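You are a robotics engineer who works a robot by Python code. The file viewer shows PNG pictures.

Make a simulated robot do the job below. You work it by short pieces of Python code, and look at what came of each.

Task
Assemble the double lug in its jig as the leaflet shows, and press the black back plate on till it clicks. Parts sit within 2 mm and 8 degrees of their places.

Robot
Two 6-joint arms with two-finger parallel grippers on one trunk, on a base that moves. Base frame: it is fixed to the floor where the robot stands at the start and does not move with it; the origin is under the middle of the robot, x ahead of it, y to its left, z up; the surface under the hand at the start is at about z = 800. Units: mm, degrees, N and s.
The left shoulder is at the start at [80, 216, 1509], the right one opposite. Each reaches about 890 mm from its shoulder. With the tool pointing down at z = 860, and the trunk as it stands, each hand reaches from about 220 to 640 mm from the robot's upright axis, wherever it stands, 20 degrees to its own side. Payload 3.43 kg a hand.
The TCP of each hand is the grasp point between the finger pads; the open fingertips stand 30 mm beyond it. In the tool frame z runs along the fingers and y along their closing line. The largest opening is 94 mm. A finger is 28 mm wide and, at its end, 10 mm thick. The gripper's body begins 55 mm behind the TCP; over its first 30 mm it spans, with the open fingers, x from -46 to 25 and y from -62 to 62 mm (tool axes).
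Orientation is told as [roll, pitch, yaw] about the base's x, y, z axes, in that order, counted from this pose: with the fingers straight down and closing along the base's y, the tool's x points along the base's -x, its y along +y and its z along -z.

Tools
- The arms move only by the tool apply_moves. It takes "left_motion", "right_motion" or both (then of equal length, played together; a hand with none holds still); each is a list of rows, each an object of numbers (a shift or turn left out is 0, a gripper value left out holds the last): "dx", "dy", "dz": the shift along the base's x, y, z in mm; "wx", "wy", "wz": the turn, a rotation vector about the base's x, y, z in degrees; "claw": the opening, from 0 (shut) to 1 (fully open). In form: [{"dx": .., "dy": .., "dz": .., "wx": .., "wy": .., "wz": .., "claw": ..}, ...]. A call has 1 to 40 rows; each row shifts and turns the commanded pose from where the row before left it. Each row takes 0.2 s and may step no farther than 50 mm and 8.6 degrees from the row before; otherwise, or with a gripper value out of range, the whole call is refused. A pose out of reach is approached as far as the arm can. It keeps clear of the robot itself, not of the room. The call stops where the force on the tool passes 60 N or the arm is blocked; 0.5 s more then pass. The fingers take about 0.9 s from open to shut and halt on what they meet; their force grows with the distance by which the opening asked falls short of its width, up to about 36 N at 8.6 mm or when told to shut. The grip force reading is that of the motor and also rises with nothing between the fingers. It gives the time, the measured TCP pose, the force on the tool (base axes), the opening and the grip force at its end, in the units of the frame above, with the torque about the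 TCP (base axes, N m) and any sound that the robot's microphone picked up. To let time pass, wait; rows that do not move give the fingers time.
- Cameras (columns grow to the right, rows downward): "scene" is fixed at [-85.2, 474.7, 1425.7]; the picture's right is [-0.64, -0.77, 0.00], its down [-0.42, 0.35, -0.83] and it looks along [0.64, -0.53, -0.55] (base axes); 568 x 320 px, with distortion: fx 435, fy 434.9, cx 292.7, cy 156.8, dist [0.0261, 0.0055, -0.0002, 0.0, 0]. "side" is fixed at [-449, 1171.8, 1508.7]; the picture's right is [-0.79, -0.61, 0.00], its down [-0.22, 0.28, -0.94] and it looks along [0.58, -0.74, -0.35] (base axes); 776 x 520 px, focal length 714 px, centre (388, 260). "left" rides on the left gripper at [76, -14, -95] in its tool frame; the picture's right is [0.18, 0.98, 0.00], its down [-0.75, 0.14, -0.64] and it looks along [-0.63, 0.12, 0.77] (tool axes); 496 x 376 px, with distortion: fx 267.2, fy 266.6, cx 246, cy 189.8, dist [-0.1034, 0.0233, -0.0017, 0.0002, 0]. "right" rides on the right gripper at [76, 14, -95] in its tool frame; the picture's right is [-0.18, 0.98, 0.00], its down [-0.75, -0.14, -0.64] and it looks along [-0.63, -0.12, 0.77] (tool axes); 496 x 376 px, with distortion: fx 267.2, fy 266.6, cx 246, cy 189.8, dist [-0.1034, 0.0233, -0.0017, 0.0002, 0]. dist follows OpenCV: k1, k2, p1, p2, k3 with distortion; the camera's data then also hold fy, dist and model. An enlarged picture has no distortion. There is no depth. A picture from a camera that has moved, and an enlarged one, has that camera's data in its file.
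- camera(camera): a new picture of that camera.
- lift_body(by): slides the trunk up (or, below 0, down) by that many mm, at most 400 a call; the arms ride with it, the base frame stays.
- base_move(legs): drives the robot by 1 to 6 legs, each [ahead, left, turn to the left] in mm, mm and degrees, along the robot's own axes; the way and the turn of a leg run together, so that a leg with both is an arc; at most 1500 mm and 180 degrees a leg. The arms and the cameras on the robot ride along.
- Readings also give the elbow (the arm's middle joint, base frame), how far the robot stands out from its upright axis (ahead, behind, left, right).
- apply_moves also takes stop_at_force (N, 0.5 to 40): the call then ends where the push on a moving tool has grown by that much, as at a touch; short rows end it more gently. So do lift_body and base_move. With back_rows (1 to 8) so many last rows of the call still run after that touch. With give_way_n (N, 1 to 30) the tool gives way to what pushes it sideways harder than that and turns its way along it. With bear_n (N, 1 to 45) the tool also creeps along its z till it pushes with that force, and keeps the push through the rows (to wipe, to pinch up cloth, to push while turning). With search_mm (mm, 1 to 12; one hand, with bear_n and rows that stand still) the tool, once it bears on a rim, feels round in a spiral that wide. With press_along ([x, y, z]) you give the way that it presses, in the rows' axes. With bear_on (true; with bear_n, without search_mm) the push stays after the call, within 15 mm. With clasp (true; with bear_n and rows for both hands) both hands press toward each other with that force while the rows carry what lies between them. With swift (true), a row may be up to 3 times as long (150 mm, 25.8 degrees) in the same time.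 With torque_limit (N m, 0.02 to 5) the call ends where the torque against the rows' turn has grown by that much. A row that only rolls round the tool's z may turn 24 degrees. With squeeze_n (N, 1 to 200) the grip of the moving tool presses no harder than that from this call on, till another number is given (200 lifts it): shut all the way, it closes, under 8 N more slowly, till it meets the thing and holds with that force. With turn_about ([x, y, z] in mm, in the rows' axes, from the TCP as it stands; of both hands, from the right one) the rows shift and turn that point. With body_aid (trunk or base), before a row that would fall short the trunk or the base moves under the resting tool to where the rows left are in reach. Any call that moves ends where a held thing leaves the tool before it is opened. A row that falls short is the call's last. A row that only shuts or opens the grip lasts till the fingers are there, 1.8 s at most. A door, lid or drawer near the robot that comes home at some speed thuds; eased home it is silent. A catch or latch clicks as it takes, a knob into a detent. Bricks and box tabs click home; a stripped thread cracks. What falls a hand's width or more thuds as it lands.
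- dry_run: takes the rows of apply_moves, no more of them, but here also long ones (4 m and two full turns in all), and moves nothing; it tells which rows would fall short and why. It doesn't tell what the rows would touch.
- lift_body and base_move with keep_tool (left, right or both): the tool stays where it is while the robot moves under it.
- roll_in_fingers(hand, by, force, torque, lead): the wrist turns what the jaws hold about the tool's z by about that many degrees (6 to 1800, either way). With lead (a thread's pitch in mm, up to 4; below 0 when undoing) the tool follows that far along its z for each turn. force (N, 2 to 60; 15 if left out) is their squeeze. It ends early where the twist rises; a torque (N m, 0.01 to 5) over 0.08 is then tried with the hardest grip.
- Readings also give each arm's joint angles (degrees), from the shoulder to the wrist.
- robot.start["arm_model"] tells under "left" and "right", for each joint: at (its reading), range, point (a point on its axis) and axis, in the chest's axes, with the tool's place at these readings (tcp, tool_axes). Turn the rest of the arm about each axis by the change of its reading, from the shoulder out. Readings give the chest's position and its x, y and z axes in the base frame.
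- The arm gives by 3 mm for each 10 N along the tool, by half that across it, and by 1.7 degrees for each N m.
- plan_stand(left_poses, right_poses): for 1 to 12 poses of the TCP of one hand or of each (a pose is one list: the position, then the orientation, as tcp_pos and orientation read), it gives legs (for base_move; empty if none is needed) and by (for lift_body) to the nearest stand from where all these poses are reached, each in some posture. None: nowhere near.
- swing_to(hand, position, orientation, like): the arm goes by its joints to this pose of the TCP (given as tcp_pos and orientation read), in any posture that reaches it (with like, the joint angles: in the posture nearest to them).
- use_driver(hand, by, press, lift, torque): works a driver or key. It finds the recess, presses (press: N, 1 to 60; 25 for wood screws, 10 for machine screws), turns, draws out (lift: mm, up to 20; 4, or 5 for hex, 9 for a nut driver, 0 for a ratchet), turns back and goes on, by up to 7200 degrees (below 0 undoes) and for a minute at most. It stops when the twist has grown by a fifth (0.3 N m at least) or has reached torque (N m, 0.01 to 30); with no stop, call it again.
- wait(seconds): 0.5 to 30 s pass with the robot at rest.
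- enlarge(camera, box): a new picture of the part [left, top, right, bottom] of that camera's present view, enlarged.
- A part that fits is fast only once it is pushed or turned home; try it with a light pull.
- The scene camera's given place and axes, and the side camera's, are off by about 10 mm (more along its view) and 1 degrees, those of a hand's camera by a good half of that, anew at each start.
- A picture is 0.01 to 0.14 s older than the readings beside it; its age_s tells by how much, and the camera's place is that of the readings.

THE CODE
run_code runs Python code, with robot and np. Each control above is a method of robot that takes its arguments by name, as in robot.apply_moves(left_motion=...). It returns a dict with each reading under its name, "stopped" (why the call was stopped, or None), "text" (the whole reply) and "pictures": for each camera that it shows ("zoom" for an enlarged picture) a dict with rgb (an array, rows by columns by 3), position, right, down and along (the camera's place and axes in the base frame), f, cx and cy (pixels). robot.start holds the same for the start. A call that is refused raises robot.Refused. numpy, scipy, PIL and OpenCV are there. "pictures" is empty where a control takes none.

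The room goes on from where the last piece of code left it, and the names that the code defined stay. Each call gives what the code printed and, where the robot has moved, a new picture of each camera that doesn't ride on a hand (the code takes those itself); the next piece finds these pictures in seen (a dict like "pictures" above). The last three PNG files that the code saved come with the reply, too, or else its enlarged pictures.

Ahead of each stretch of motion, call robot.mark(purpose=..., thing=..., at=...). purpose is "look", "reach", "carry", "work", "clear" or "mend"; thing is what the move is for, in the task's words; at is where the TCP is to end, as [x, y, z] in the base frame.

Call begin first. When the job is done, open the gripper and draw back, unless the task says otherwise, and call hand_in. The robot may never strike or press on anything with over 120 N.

Request:
begin()

```text
The code runs in /workdir/runs/start0.
time: 0.0
left_tcp_pos: [582.7, 261.3, 1100.9]
left_orientation: [0.0, 0.1, 0.0]
left_ft_force: [0.6, -0.4, -0.2]
left_wrist_torque: [0.01, 0.01, 0.0]
left_finger_gap: 93.7
left_grip_force: 0.2
left_joint angles: [5.2, 27.6, 0.0, 87.5, 0.0, -115.1, -5.2]
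left_elbow: [280.5, 234.3, 1205.2]
right_tcp_pos: [399.1, -231.5, 1027.7]
right_orientation: [0.0, 0.0, 0.0]
right_ft_force: [-0.7, -0.2, 0.4]
right_wrist_torque: [0.01, 0.02, 0.01]
right_finger_gap: 94.3
right_grip_force: 0.1
right_joint angles: [2.9, -4.1, 0.0, 116.7, 0.0, -112.6, -2.9]
right_elbow: [92.7, -216.4, 1142.5]
trunk travel left (down, up): [-840.0, 0.0]
robot x, y, heading: [1.4, 0.9, 0.2]
stands out: [628.0, 332.0, 323.0, 304.0]
chest position: [0.7, -0.5, 1508.3]
chest axes: [[1.0, 0.0, -0.0002], [0.0, 1.0, 0.0], [0.0002, 0.0, 1.0]]
at 0 s; pictures: scene, side
```

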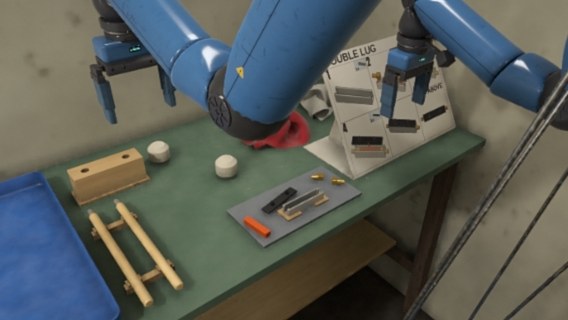

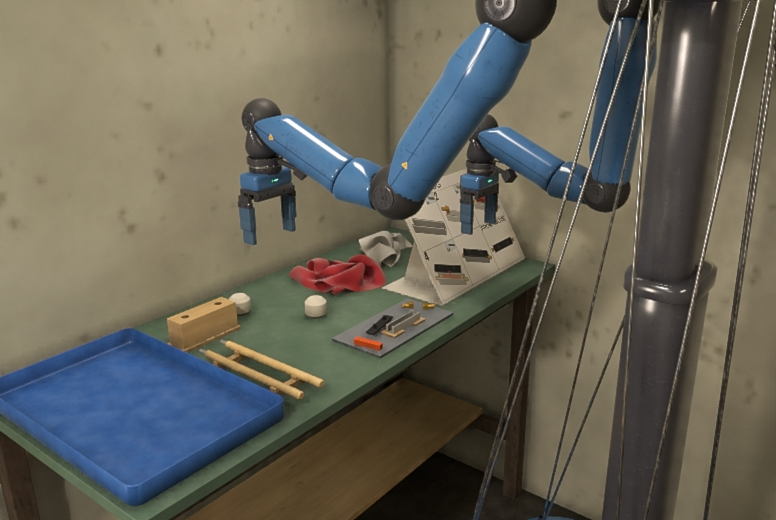

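```python
from PIL import Image
import cv2
def save(p,name,scale=1):
    im=Image.fromarray(np.asarray(p['rgb']).astype(np.uint8))
    if scale!=1: im=im.resize((int(im.width*scale),int(im.height*scale)),Image.LANCZOS)
    im.save(name)
def zoom(cam,box,name=None,scale=1):
    r=robot.enlarge(camera=cam,box=box)
    p=r['pictures']['zoom']
    if name: save(p,name,scale)
    return p
z1=zoom('scene',[310,30,470,190],'a.png')
z2=zoom('scene',[220,160,370,255],'b.png')
z3=zoom('side',[395,160,535,310],'c.png')
print({k:(v if k!='rgb' else v.shape) for k,v in z1.items()})
print(robot.start.keys())
print(robot.start['arm_model'])
```

```text
{'position': array([ -85.2,  474.7, 1425.7]), 'right': array([-0.6395, -0.7687,  0.    ]), 'down': array([-0.4242,  0.3529, -0.834 ]), 'along': array([ 0.6411, -0.5334, -0.5518]), 'f': 869.1, 'cx': 90.3, 'cy': 252.7, 'age_s': 0.043, 'rgb': (319, 568, 3)}
dict_keys(['stopped', 'text', 'time', 'left_tcp_pos', 'left_orientation', 'left_ft_force', 'left_wrist_torque', 'left_finger_gap', 'left_grip_force', 'left_joint angles', 'left_elbow', 'right_tcp_pos', 'right_orientation', 'right_ft_force', 'right_wrist_torque', 'right_finger_gap', 'right_grip_force', 'right_joint angles', 'right_elbow', 'trunk travel left (down, up)', 'robot x, y, heading', 'stands out', 'chest position', 'chest axes', 'pictures', 'arm_model'])
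{'left': {'at': [5.18, 27.62, 0.0, 87.49, 0.0, -115.11, -5.18], 'range': [[-107.0, 107.0], [-66.0, 124.0], [0.0, 0.0], [2.0, 147.0], [-164.0, 164.0], [-115.0, 115.0], [-172.0, 172.0]], 'point': [[79.6, 215.6, 102.1], [79.7, 215.6, 0.2], [129.9, 220.2, -96.1], [279.7, 233.8, -303.7], [387.0, 243.5, -294.1], [581.7, 261.1, -202.4], [581.7, 261.1, -272.4]], 'axis': [[-0.0002, 0.0, 1.0], [0.0903, -0.9959, 0.0], [0.0, 0.0, 0.0], [0.0903, -0.9959, 0.0], [-0.9017, -0.0818, -0.4245], [0.0903, -0.9959, 0.0], [-0.0002, 0.0, 1.0]], 'slides': [False, False, False, False, False, False, False], 'tcp': [581.7, 261.1, -407.4], 'tool_axes': [[-1.0, 0.0, -0.0002], [0.0, 1.0, 0.0], [0.0002, 0.0, -1.0]]}, 'right': {'at': [2.87, -4.07, 0.0, 116.67, 0.0, -112.6, -2.86], 'range': [[-107.0, 107.0], [-66.0, 124.0], [0.0, 0.0], [2.0, 147.0], [-164.0, 164.0], [-115.0, 115.0], [-172.0, 172.0]], 'point': [[79.6, -215.6, 102.1], [79.7, -215.6, 0.2], [72.0, -215.3, -108.2], [91.0, -216.2, -363.9], [198.9, -221.6, -359.0], [397.9, -231.6, -276.0], [398.0, -231.6, -346.0]], 'axis': [[0.0002, 0.0, -1.0], [-0.05, -0.9987, 0.0], [0.0, 0.0, 0.0], [-0.05, -0.9987, 0.0], [0.9219, -0.0462, 0.3846], [-0.05, -0.9987, 0.0], [0.0003, 0.0, -1.0]], 'slides': [False, False, False, False, False, False, False], 'tcp': [398.0, -231.6, -481.0], 'tool_axes': [[-1.0, 0.0001, -0.0003], [0.0001, 1.0, 0.0], [0.0003, 0.0, -1.0]]}}
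at 0 s; pictures: a.png, b.png, c.png
```

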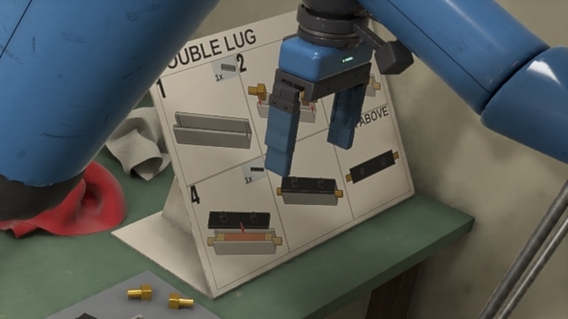

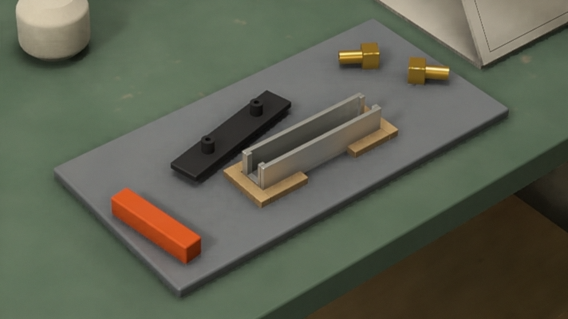

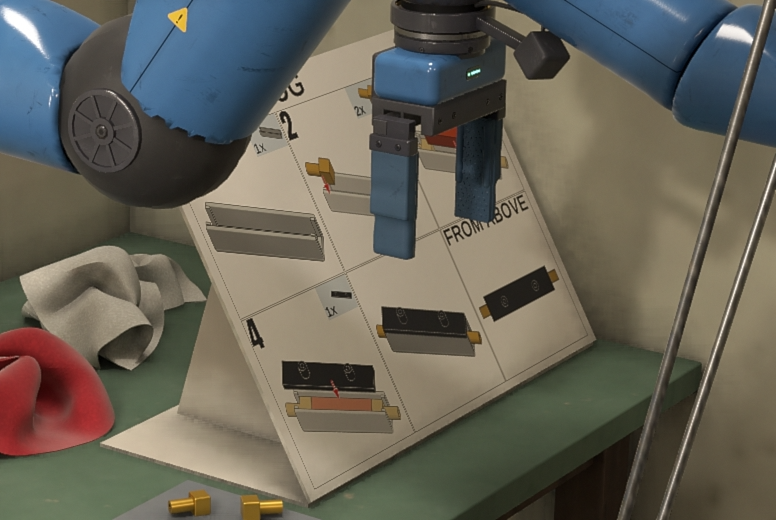

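```python
pr=robot.camera(camera='right')['pictures']['right']
pl=robot.camera(camera='left')['pictures']['left']
save(pr,'a.png',2);save(pl,'b.png',2)
for p in (pr,pl): print({k:(v if k!='rgb' else v.shape) for k,v in p.items()})
print(robot.start['pictures'].keys())
for p in robot.start['pictures'].values(): print({k:(v if k!='rgb' else v.shape) for k,v in p.items()})
```

```text
{'position': array([ 322.8, -217.5, 1123.8]), 'right': array([0.1835, 0.983 , 0.0027]), 'down': array([ 0.7536, -0.1424,  0.6417]), 'along': array([ 0.6312, -0.1157, -0.767 ]), 'f': 267.2, 'cx': 246.0, 'cy': 189.8, 'fy': 266.6, 'dist': array([-0.1034,  0.0233, -0.0017,  0.0002,  0.    ]), 'model': 'radial', 'age_s': 0.032, 'rgb': (376, 496, 3)}
{'position': array([ 506.3,  247.8, 1197.3]), 'right': array([-0.1841,  0.9829, -0.0014]), 'down': array([0.7527, 0.1418, 0.6429]), 'along': array([ 0.6321,  0.1173, -0.766 ]), 'f': 267.2, 'cx': 246.0, 'cy': 189.8, 'fy': 266.6, 'dist': array([-0.1034,  0.0233, -0.0017,  0.0002,  0.    ]), 'model': 'radial', 'age_s': 0.023, 'rgb': (376, 496, 3)}
dict_keys(['scene', 'right', 'left', 'side'])
{'position': array([ -85.2,  474.7, 1425.7]), 'right': array([-0.6395, -0.7687,  0.    ]), 'down': array([-0.4242,  0.3529, -0.834 ]), 'along': array([ 0.6411, -0.5334, -0.5518]), 'f': 435.0, 'cx': 292.7, 'cy': 156.8, 'fy': 434.9, 'dist': array([ 0.0261,  0.0055, -0.0002,  0.    ,  0.    ]), 'model': 'radial', 'age_s': 0.043, 'rgb': (320, 568, 3)}
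{'position': array([ 322.8, -217.5, 1123.8]), 'right': array([0.1835, 0.983 , 0.0027]), 'down': array([ 0.7536, -0.1424,  0.6417]), 'along': array([ 0.6312, -0.1157, -0.767 ]), 'f': 267.2, 'cx': 246.0, 'cy': 189.8, 'fy': 266.6, 'dist': array([-0.1034,  0.0233, -0.0017,  0.0002,  0.    ]), 'model': 'radial', 'age_s': 0.032, 'rgb': (376, 496, 3)}
{'position': array([ 506.3,  247.8, 1197.3]), 'right': array([-0.1841,  0.9829, -0.0014]), 'down': array([0.7527, 0.1418, 0.6429]), 'along': array([ 0.6321,  0.1173, -0.766 ]), 'f': 267.2, 'cx': 246.0, 'cy': 189.8, 'fy': 266.6, 'dist': array([-0.1034,  0.0233, -0.0017,  0.0002,  0.    ]), 'model': 'radial', 'age_s': 0.023, 'rgb': (376, 496, 3)}
{'position': array([-449. , 1171.8, 1508.7]), 'right': array([-0.7885, -0.615 ,  0.    ]), 'down': array([-0.217 ,  0.2782, -0.9357]), 'along': array([ 0.5755, -0.7378, -0.3528]), 'f': 714.3, 'cx': 388.0, 'cy': 260.0, 'age_s': 0.026, 'rgb': (520, 776, 3)}
at 0 s; pictures: a.png, b.png
```

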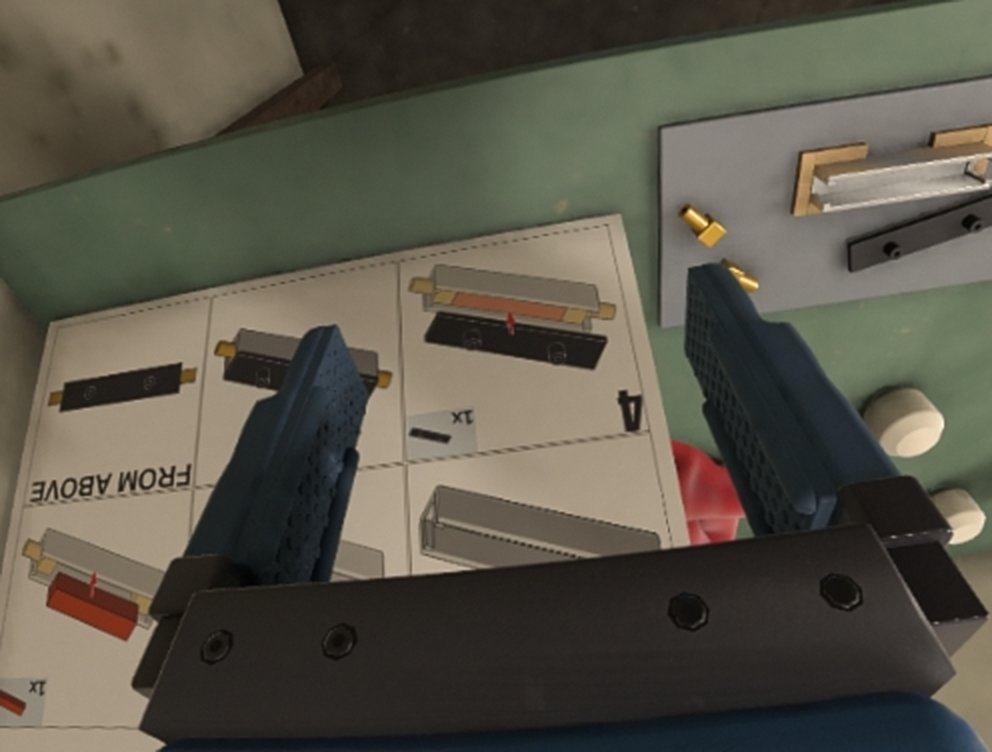

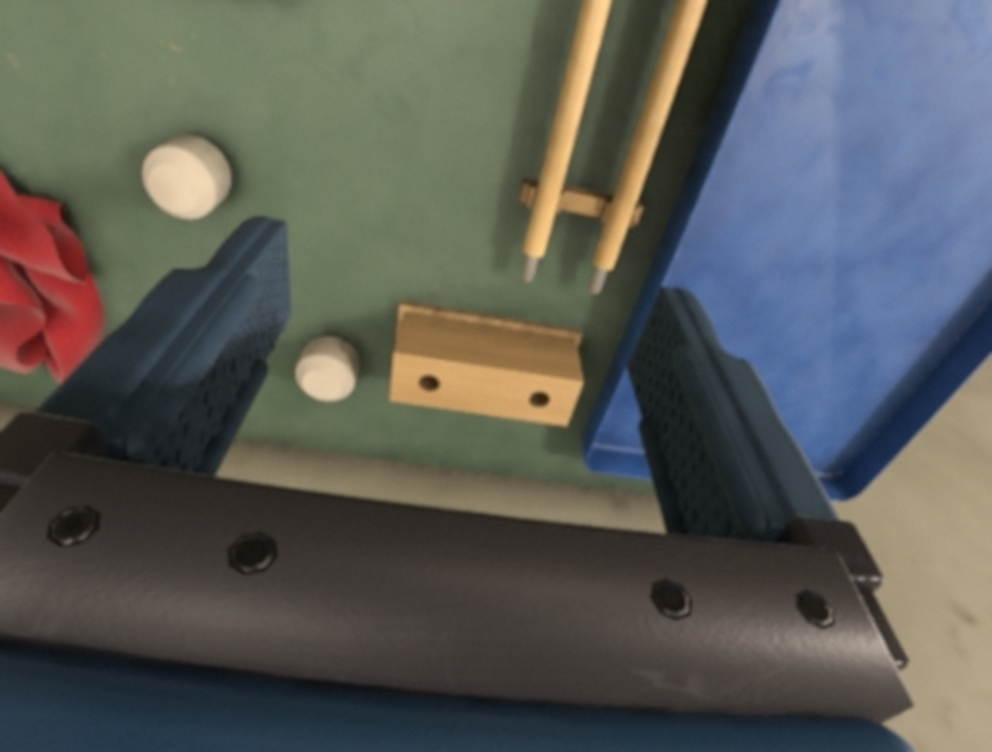

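```python
def zoomr(cam,box,name,scale=1,rot=0):
    p=zoom(cam,box)
    im=Image.fromarray(np.asarray(p['rgb']).astype(np.uint8))
    if scale!=1: im=im.resize((int(im.width*scale),int(im.height*scale)),Image.LANCZOS)
    if rot: im=im.rotate(rot,expand=True)
    im.save(name); return p
zoomr('right',[195,115,325,213],'a.png',2,180)
zoomr('right',[0,250,110,333],'b.png',2,180)
zoomr('side',[410,175,510,242],'c.png',1.5)
```

```text
at 0 s; pictures: a.png, b.png, c.png
```

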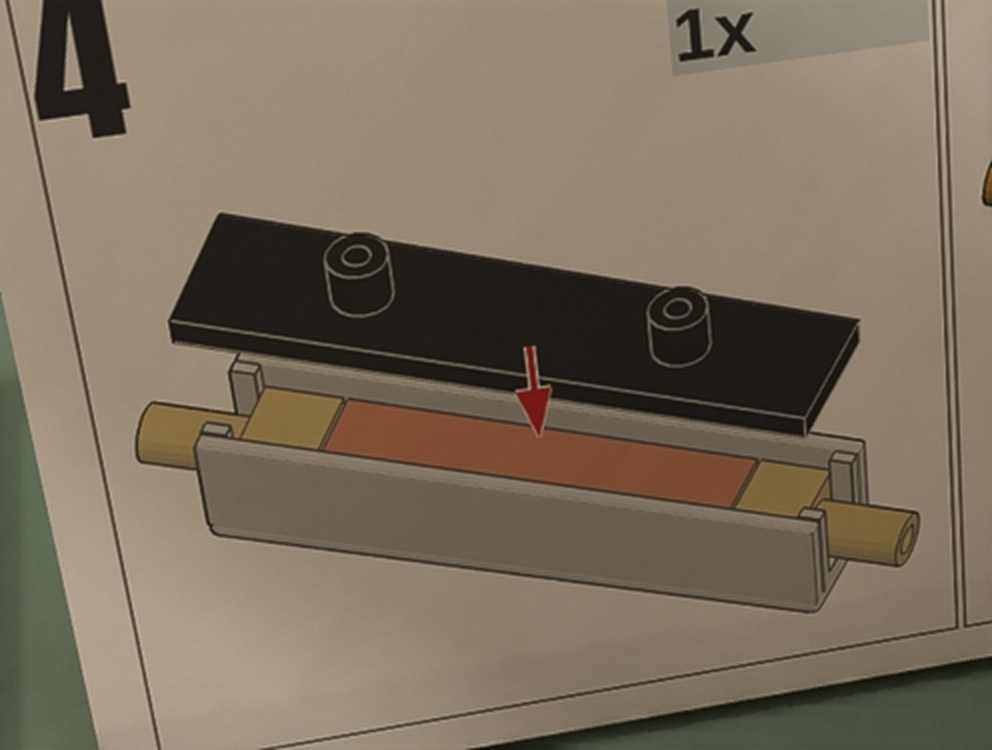

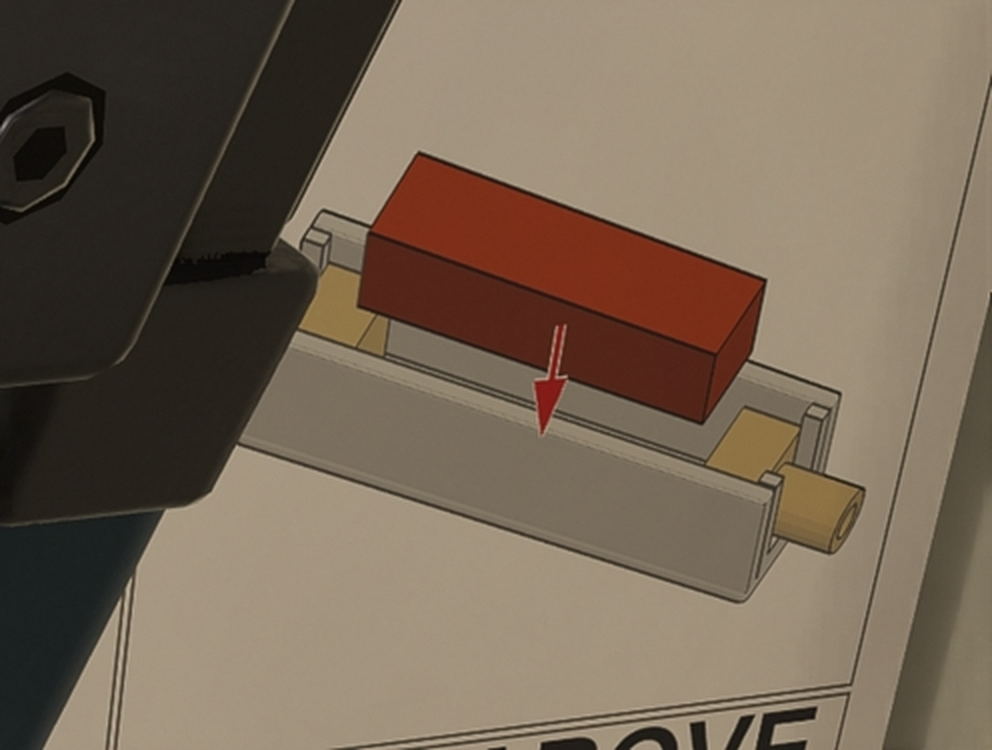

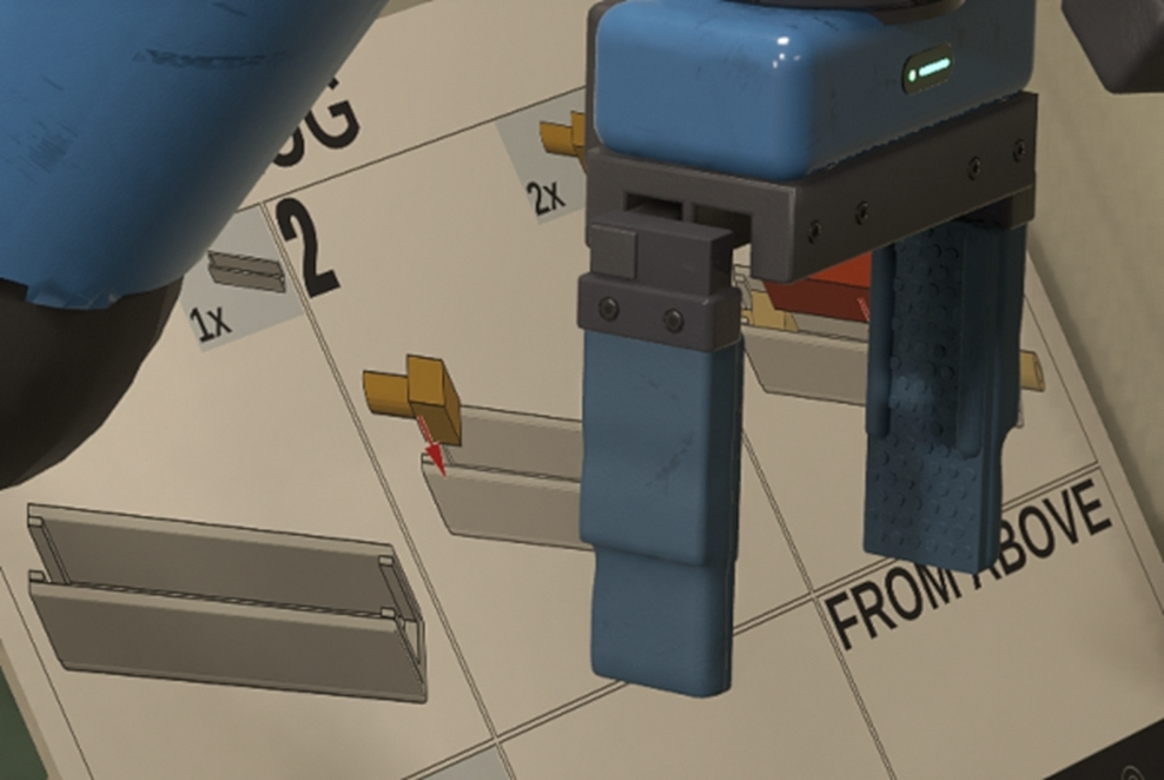

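```python
ZR=zoomr('right',[386,50,496,133],'a.png',2)
ZS=zoomr('scene',[250,178,345,231],'b.png',2)
ZD=zoomr('side',[330,285,460,372],'c.png',1.5)
```

```text
at 0 s; pictures: a.png, b.png, c.png
```

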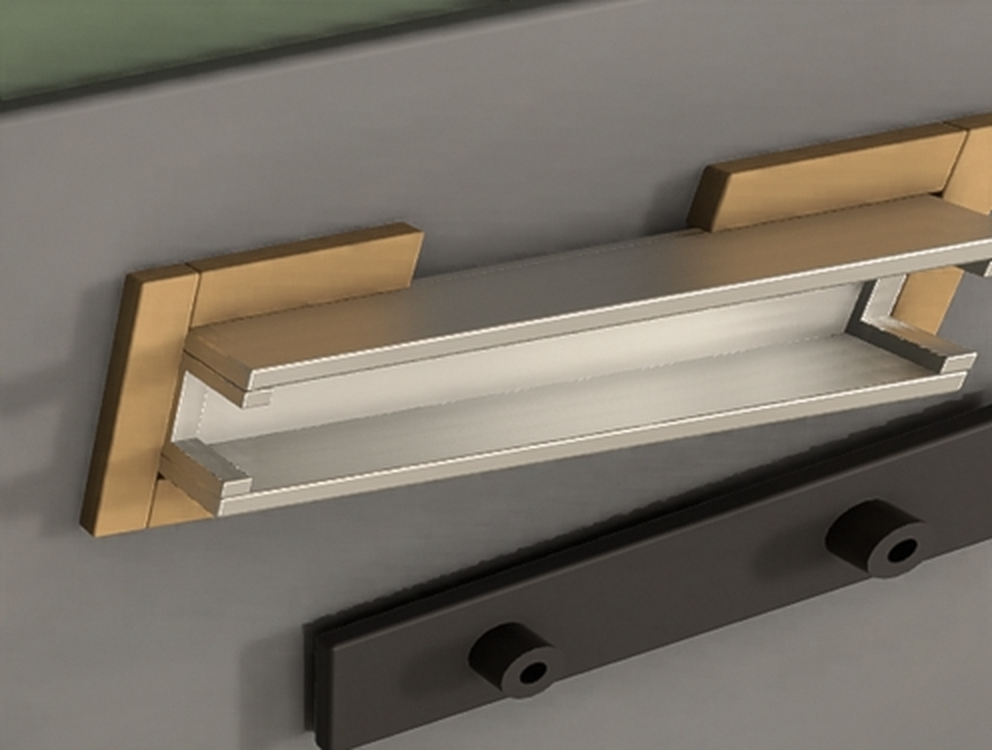

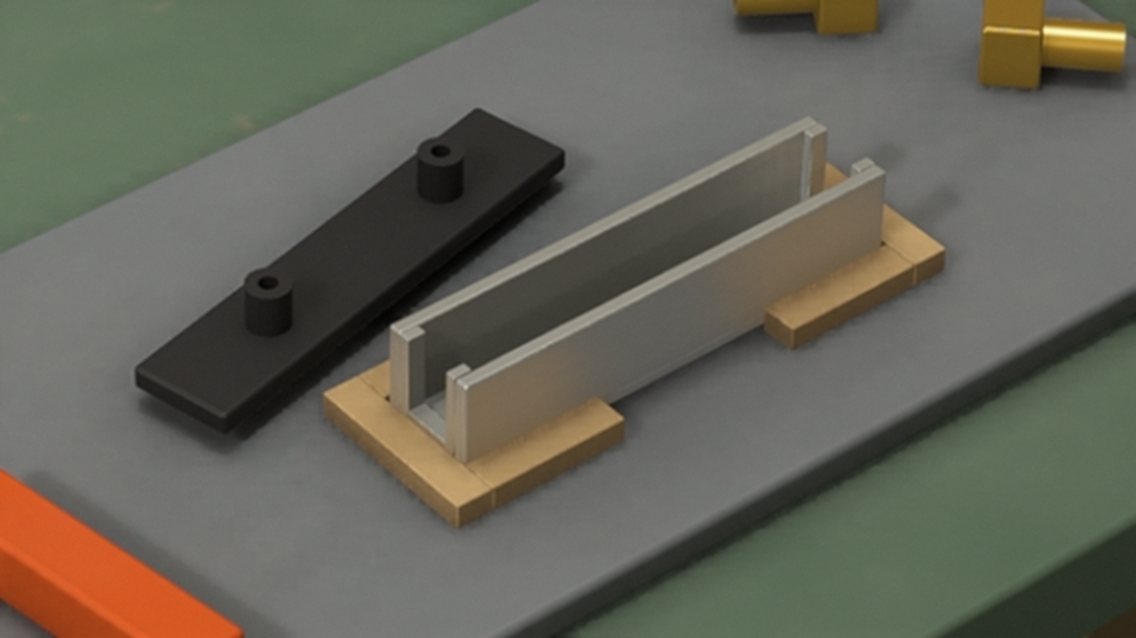

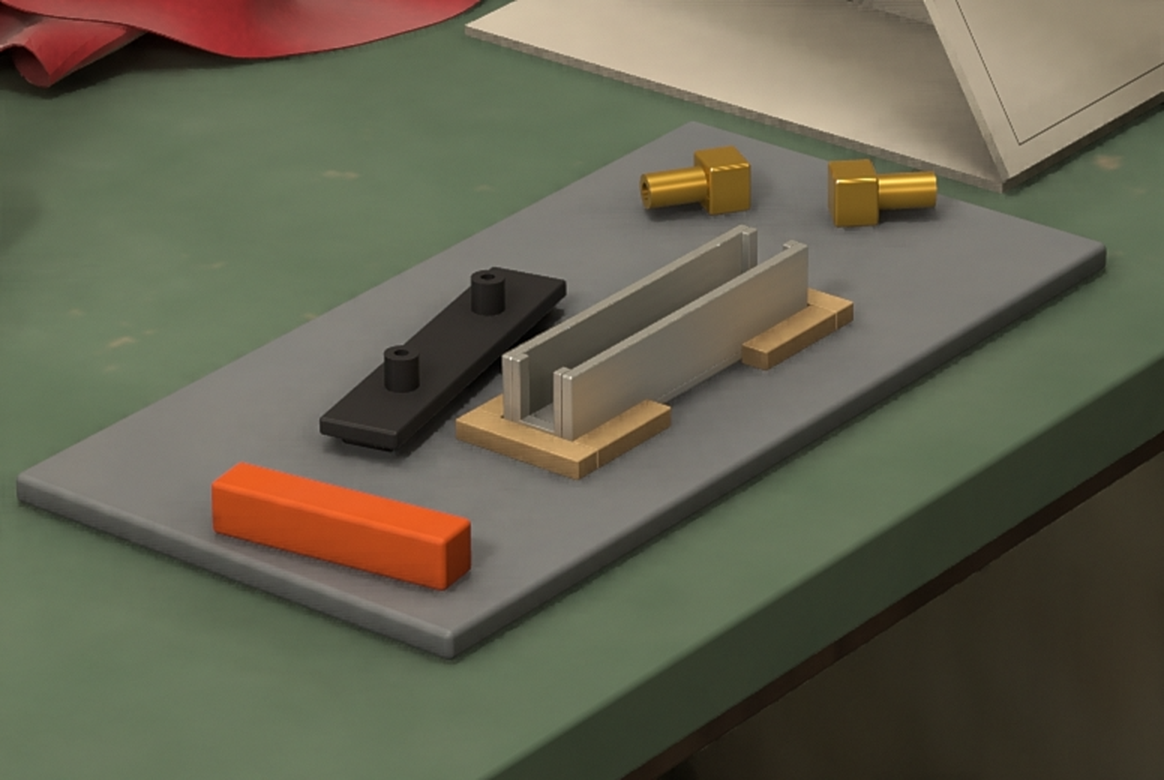

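```python
ZS2=zoomr('scene',[285,157,375,207],'a.png',2)
ZS3=zoomr('scene',[218,198,312,251],'b.png',2)
ZR2=zoomr('right',[318,84,428,167],'c.png',2)
def ray(p,u,v,s=1):
    # u,v in picture scaled by s
    u=(u+0.5)/s-0.5; v=(v+0.5)/s-0.5
    x=(u-p['cx'])/p['f']; y=(v-p['cy'])/p.get('fy',p['f'])
    if 'dist' in p:
        q=cv2.undistortPoints(np.array([[[x,y]]],float),np.eye(3),np.array(p['dist'],float)); x,y=q[0,0]
    d=x*np.array(p['right'])+y*np.array(p['down'])+np.array(p['along'])
    return np.array(p['position'],float), d/np.linalg.norm(d)
def onz(p,u,v,z,s=1):
    o,d=ray(p,u,v,s); return o+d*(z-o[2])/d[2]
def tri(rays):
    A=np.zeros((3,3));b=np.zeros(3)
    for o,d in rays:
        M=np.eye(3)-np.outer(d,d);A+=M;b+=M@o
    X=np.linalg.solve(A,b)
    return X,[float(np.linalg.norm(np.cross(X-o,d))) for o,d in rays]
np.set_printoptions(precision=2,suppress=True)
for p in (ZR,ZS,ZD,ZS2,ZS3,ZR2): print(p['f'],p['cx'],p['cy'],p['rgb'].shape)
print(tri([ray(ZR,248,373,2),ray(ZS,885,171,2),ray(ZD,808,246,1.5)]))
print(tri([ray(ZR,218,514,2),ray(ZS,808,118,2),ray(ZD,744,226,1.5)]))
```

```text
1001.7 -542.0 587.0 (375, 496, 3)
2600.6 255.3 -125.5 (319, 568, 3)
4264.1 346.2 -148.9 (520, 776, 3)
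2745.7 48.7 0.5 (319, 568, 3)
2622.1 450.9 -248.2 (319, 568, 3)
1096.3 -297.9 465.2 (375, 496, 3)
(array([438.17, -56.12, 828.76]), [15.088195005510343, 12.687720194451497, 27.02550165106368])
(array([458.35, -55.91, 829.31]), [15.163333201642107, 12.655904636217354, 27.26793234500841])
at 0 s; pictures: a.png, b.png, c.png
```

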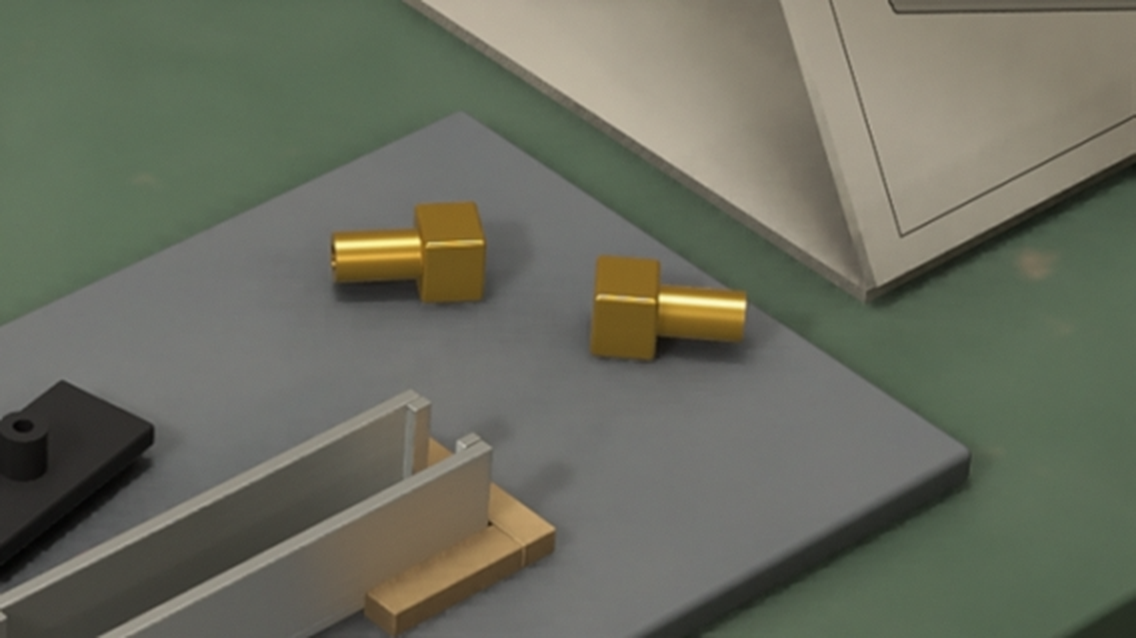

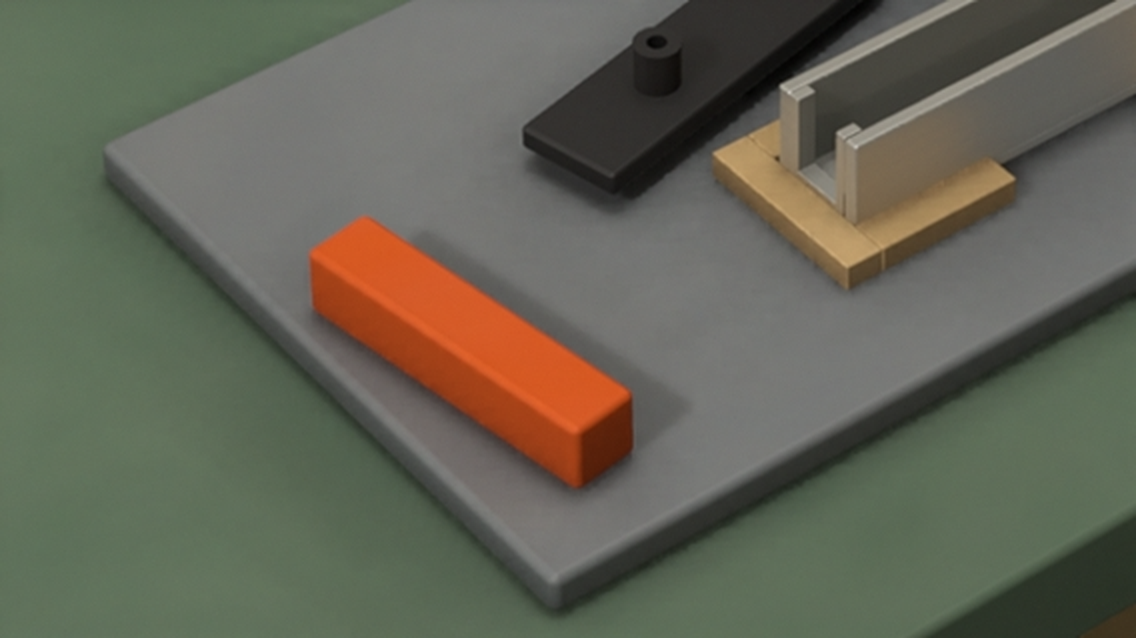

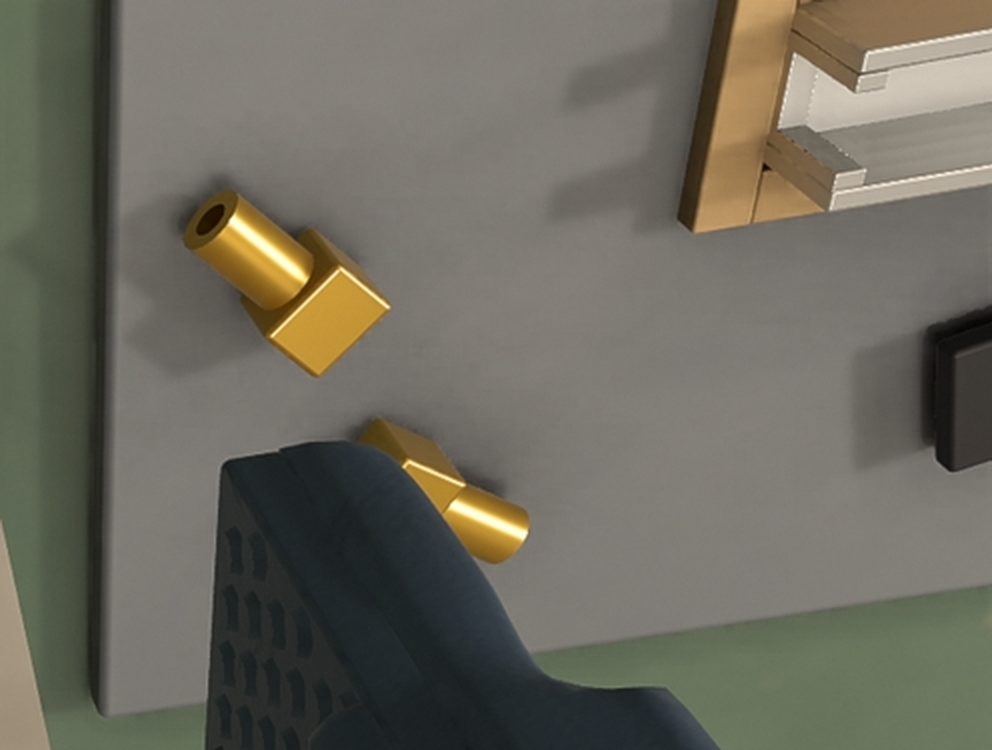

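```python
G1=zoomr('scene',[360,60,460,116],'a.png',2)
G2=zoomr('scene',[75,60,195,128],'b.png',2)
G3=zoomr('side',[205,170,335,257],'c.png',1.5)
G4=zoomr('side',[415,165,545,252],'d.png',1.5)
Image.open('a.png').save('a.png');Image.open('b.png').save('b.png');Image.open('c.png').save('c.png')
print(robot.start['right_tcp_pos'],robot.start['right_orientation'], pr['position'].tolist())
```

```text
[399.1, -231.5, 1027.7] [0.0, 0.0, 0.0] [322.8, -217.5, 1123.8]
at 0 s; pictures: a.png, b.png, c.png
```

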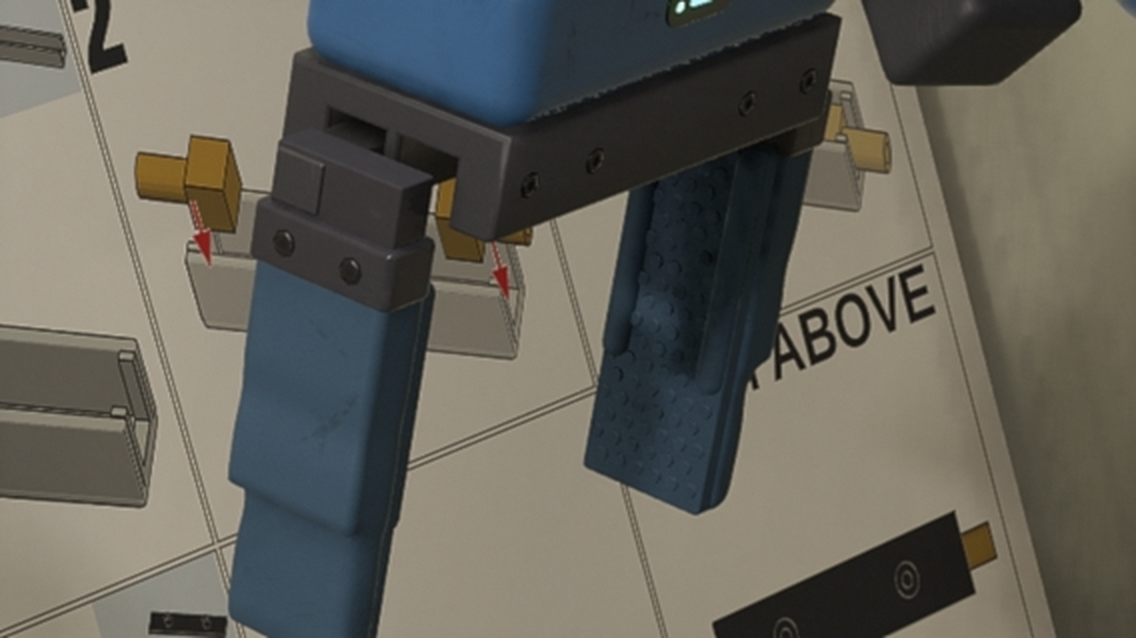

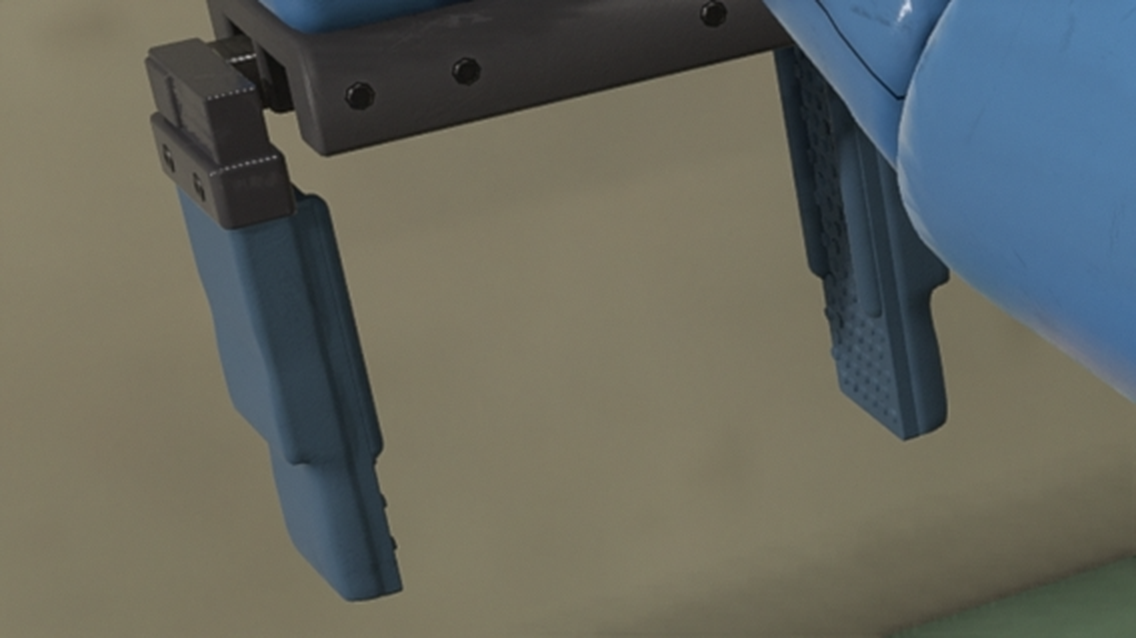

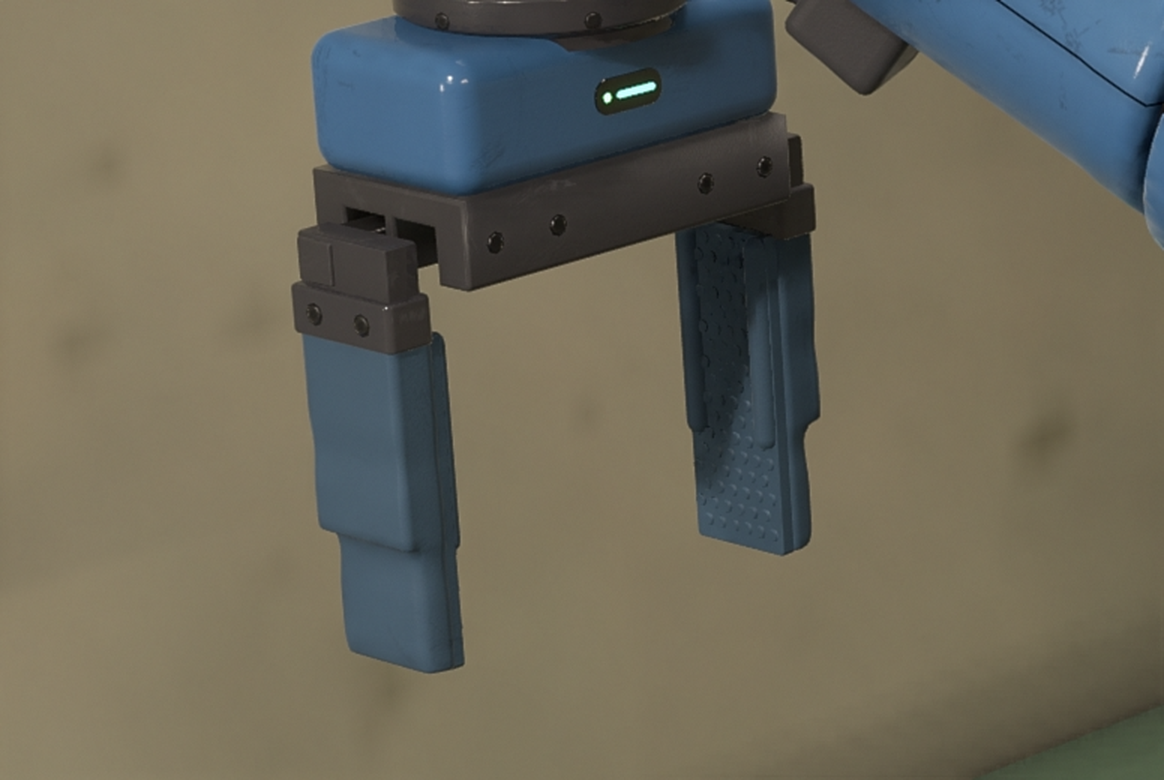

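```python
Image.open('d.png').save('a.png')
F1=zoomr('right',[100,150,220,241],'b.png',2)
F2=zoomr('right',[320,122,440,213],'c.png',2)
```

```text
at 0 s; pictures: a.png, b.png, c.png
```

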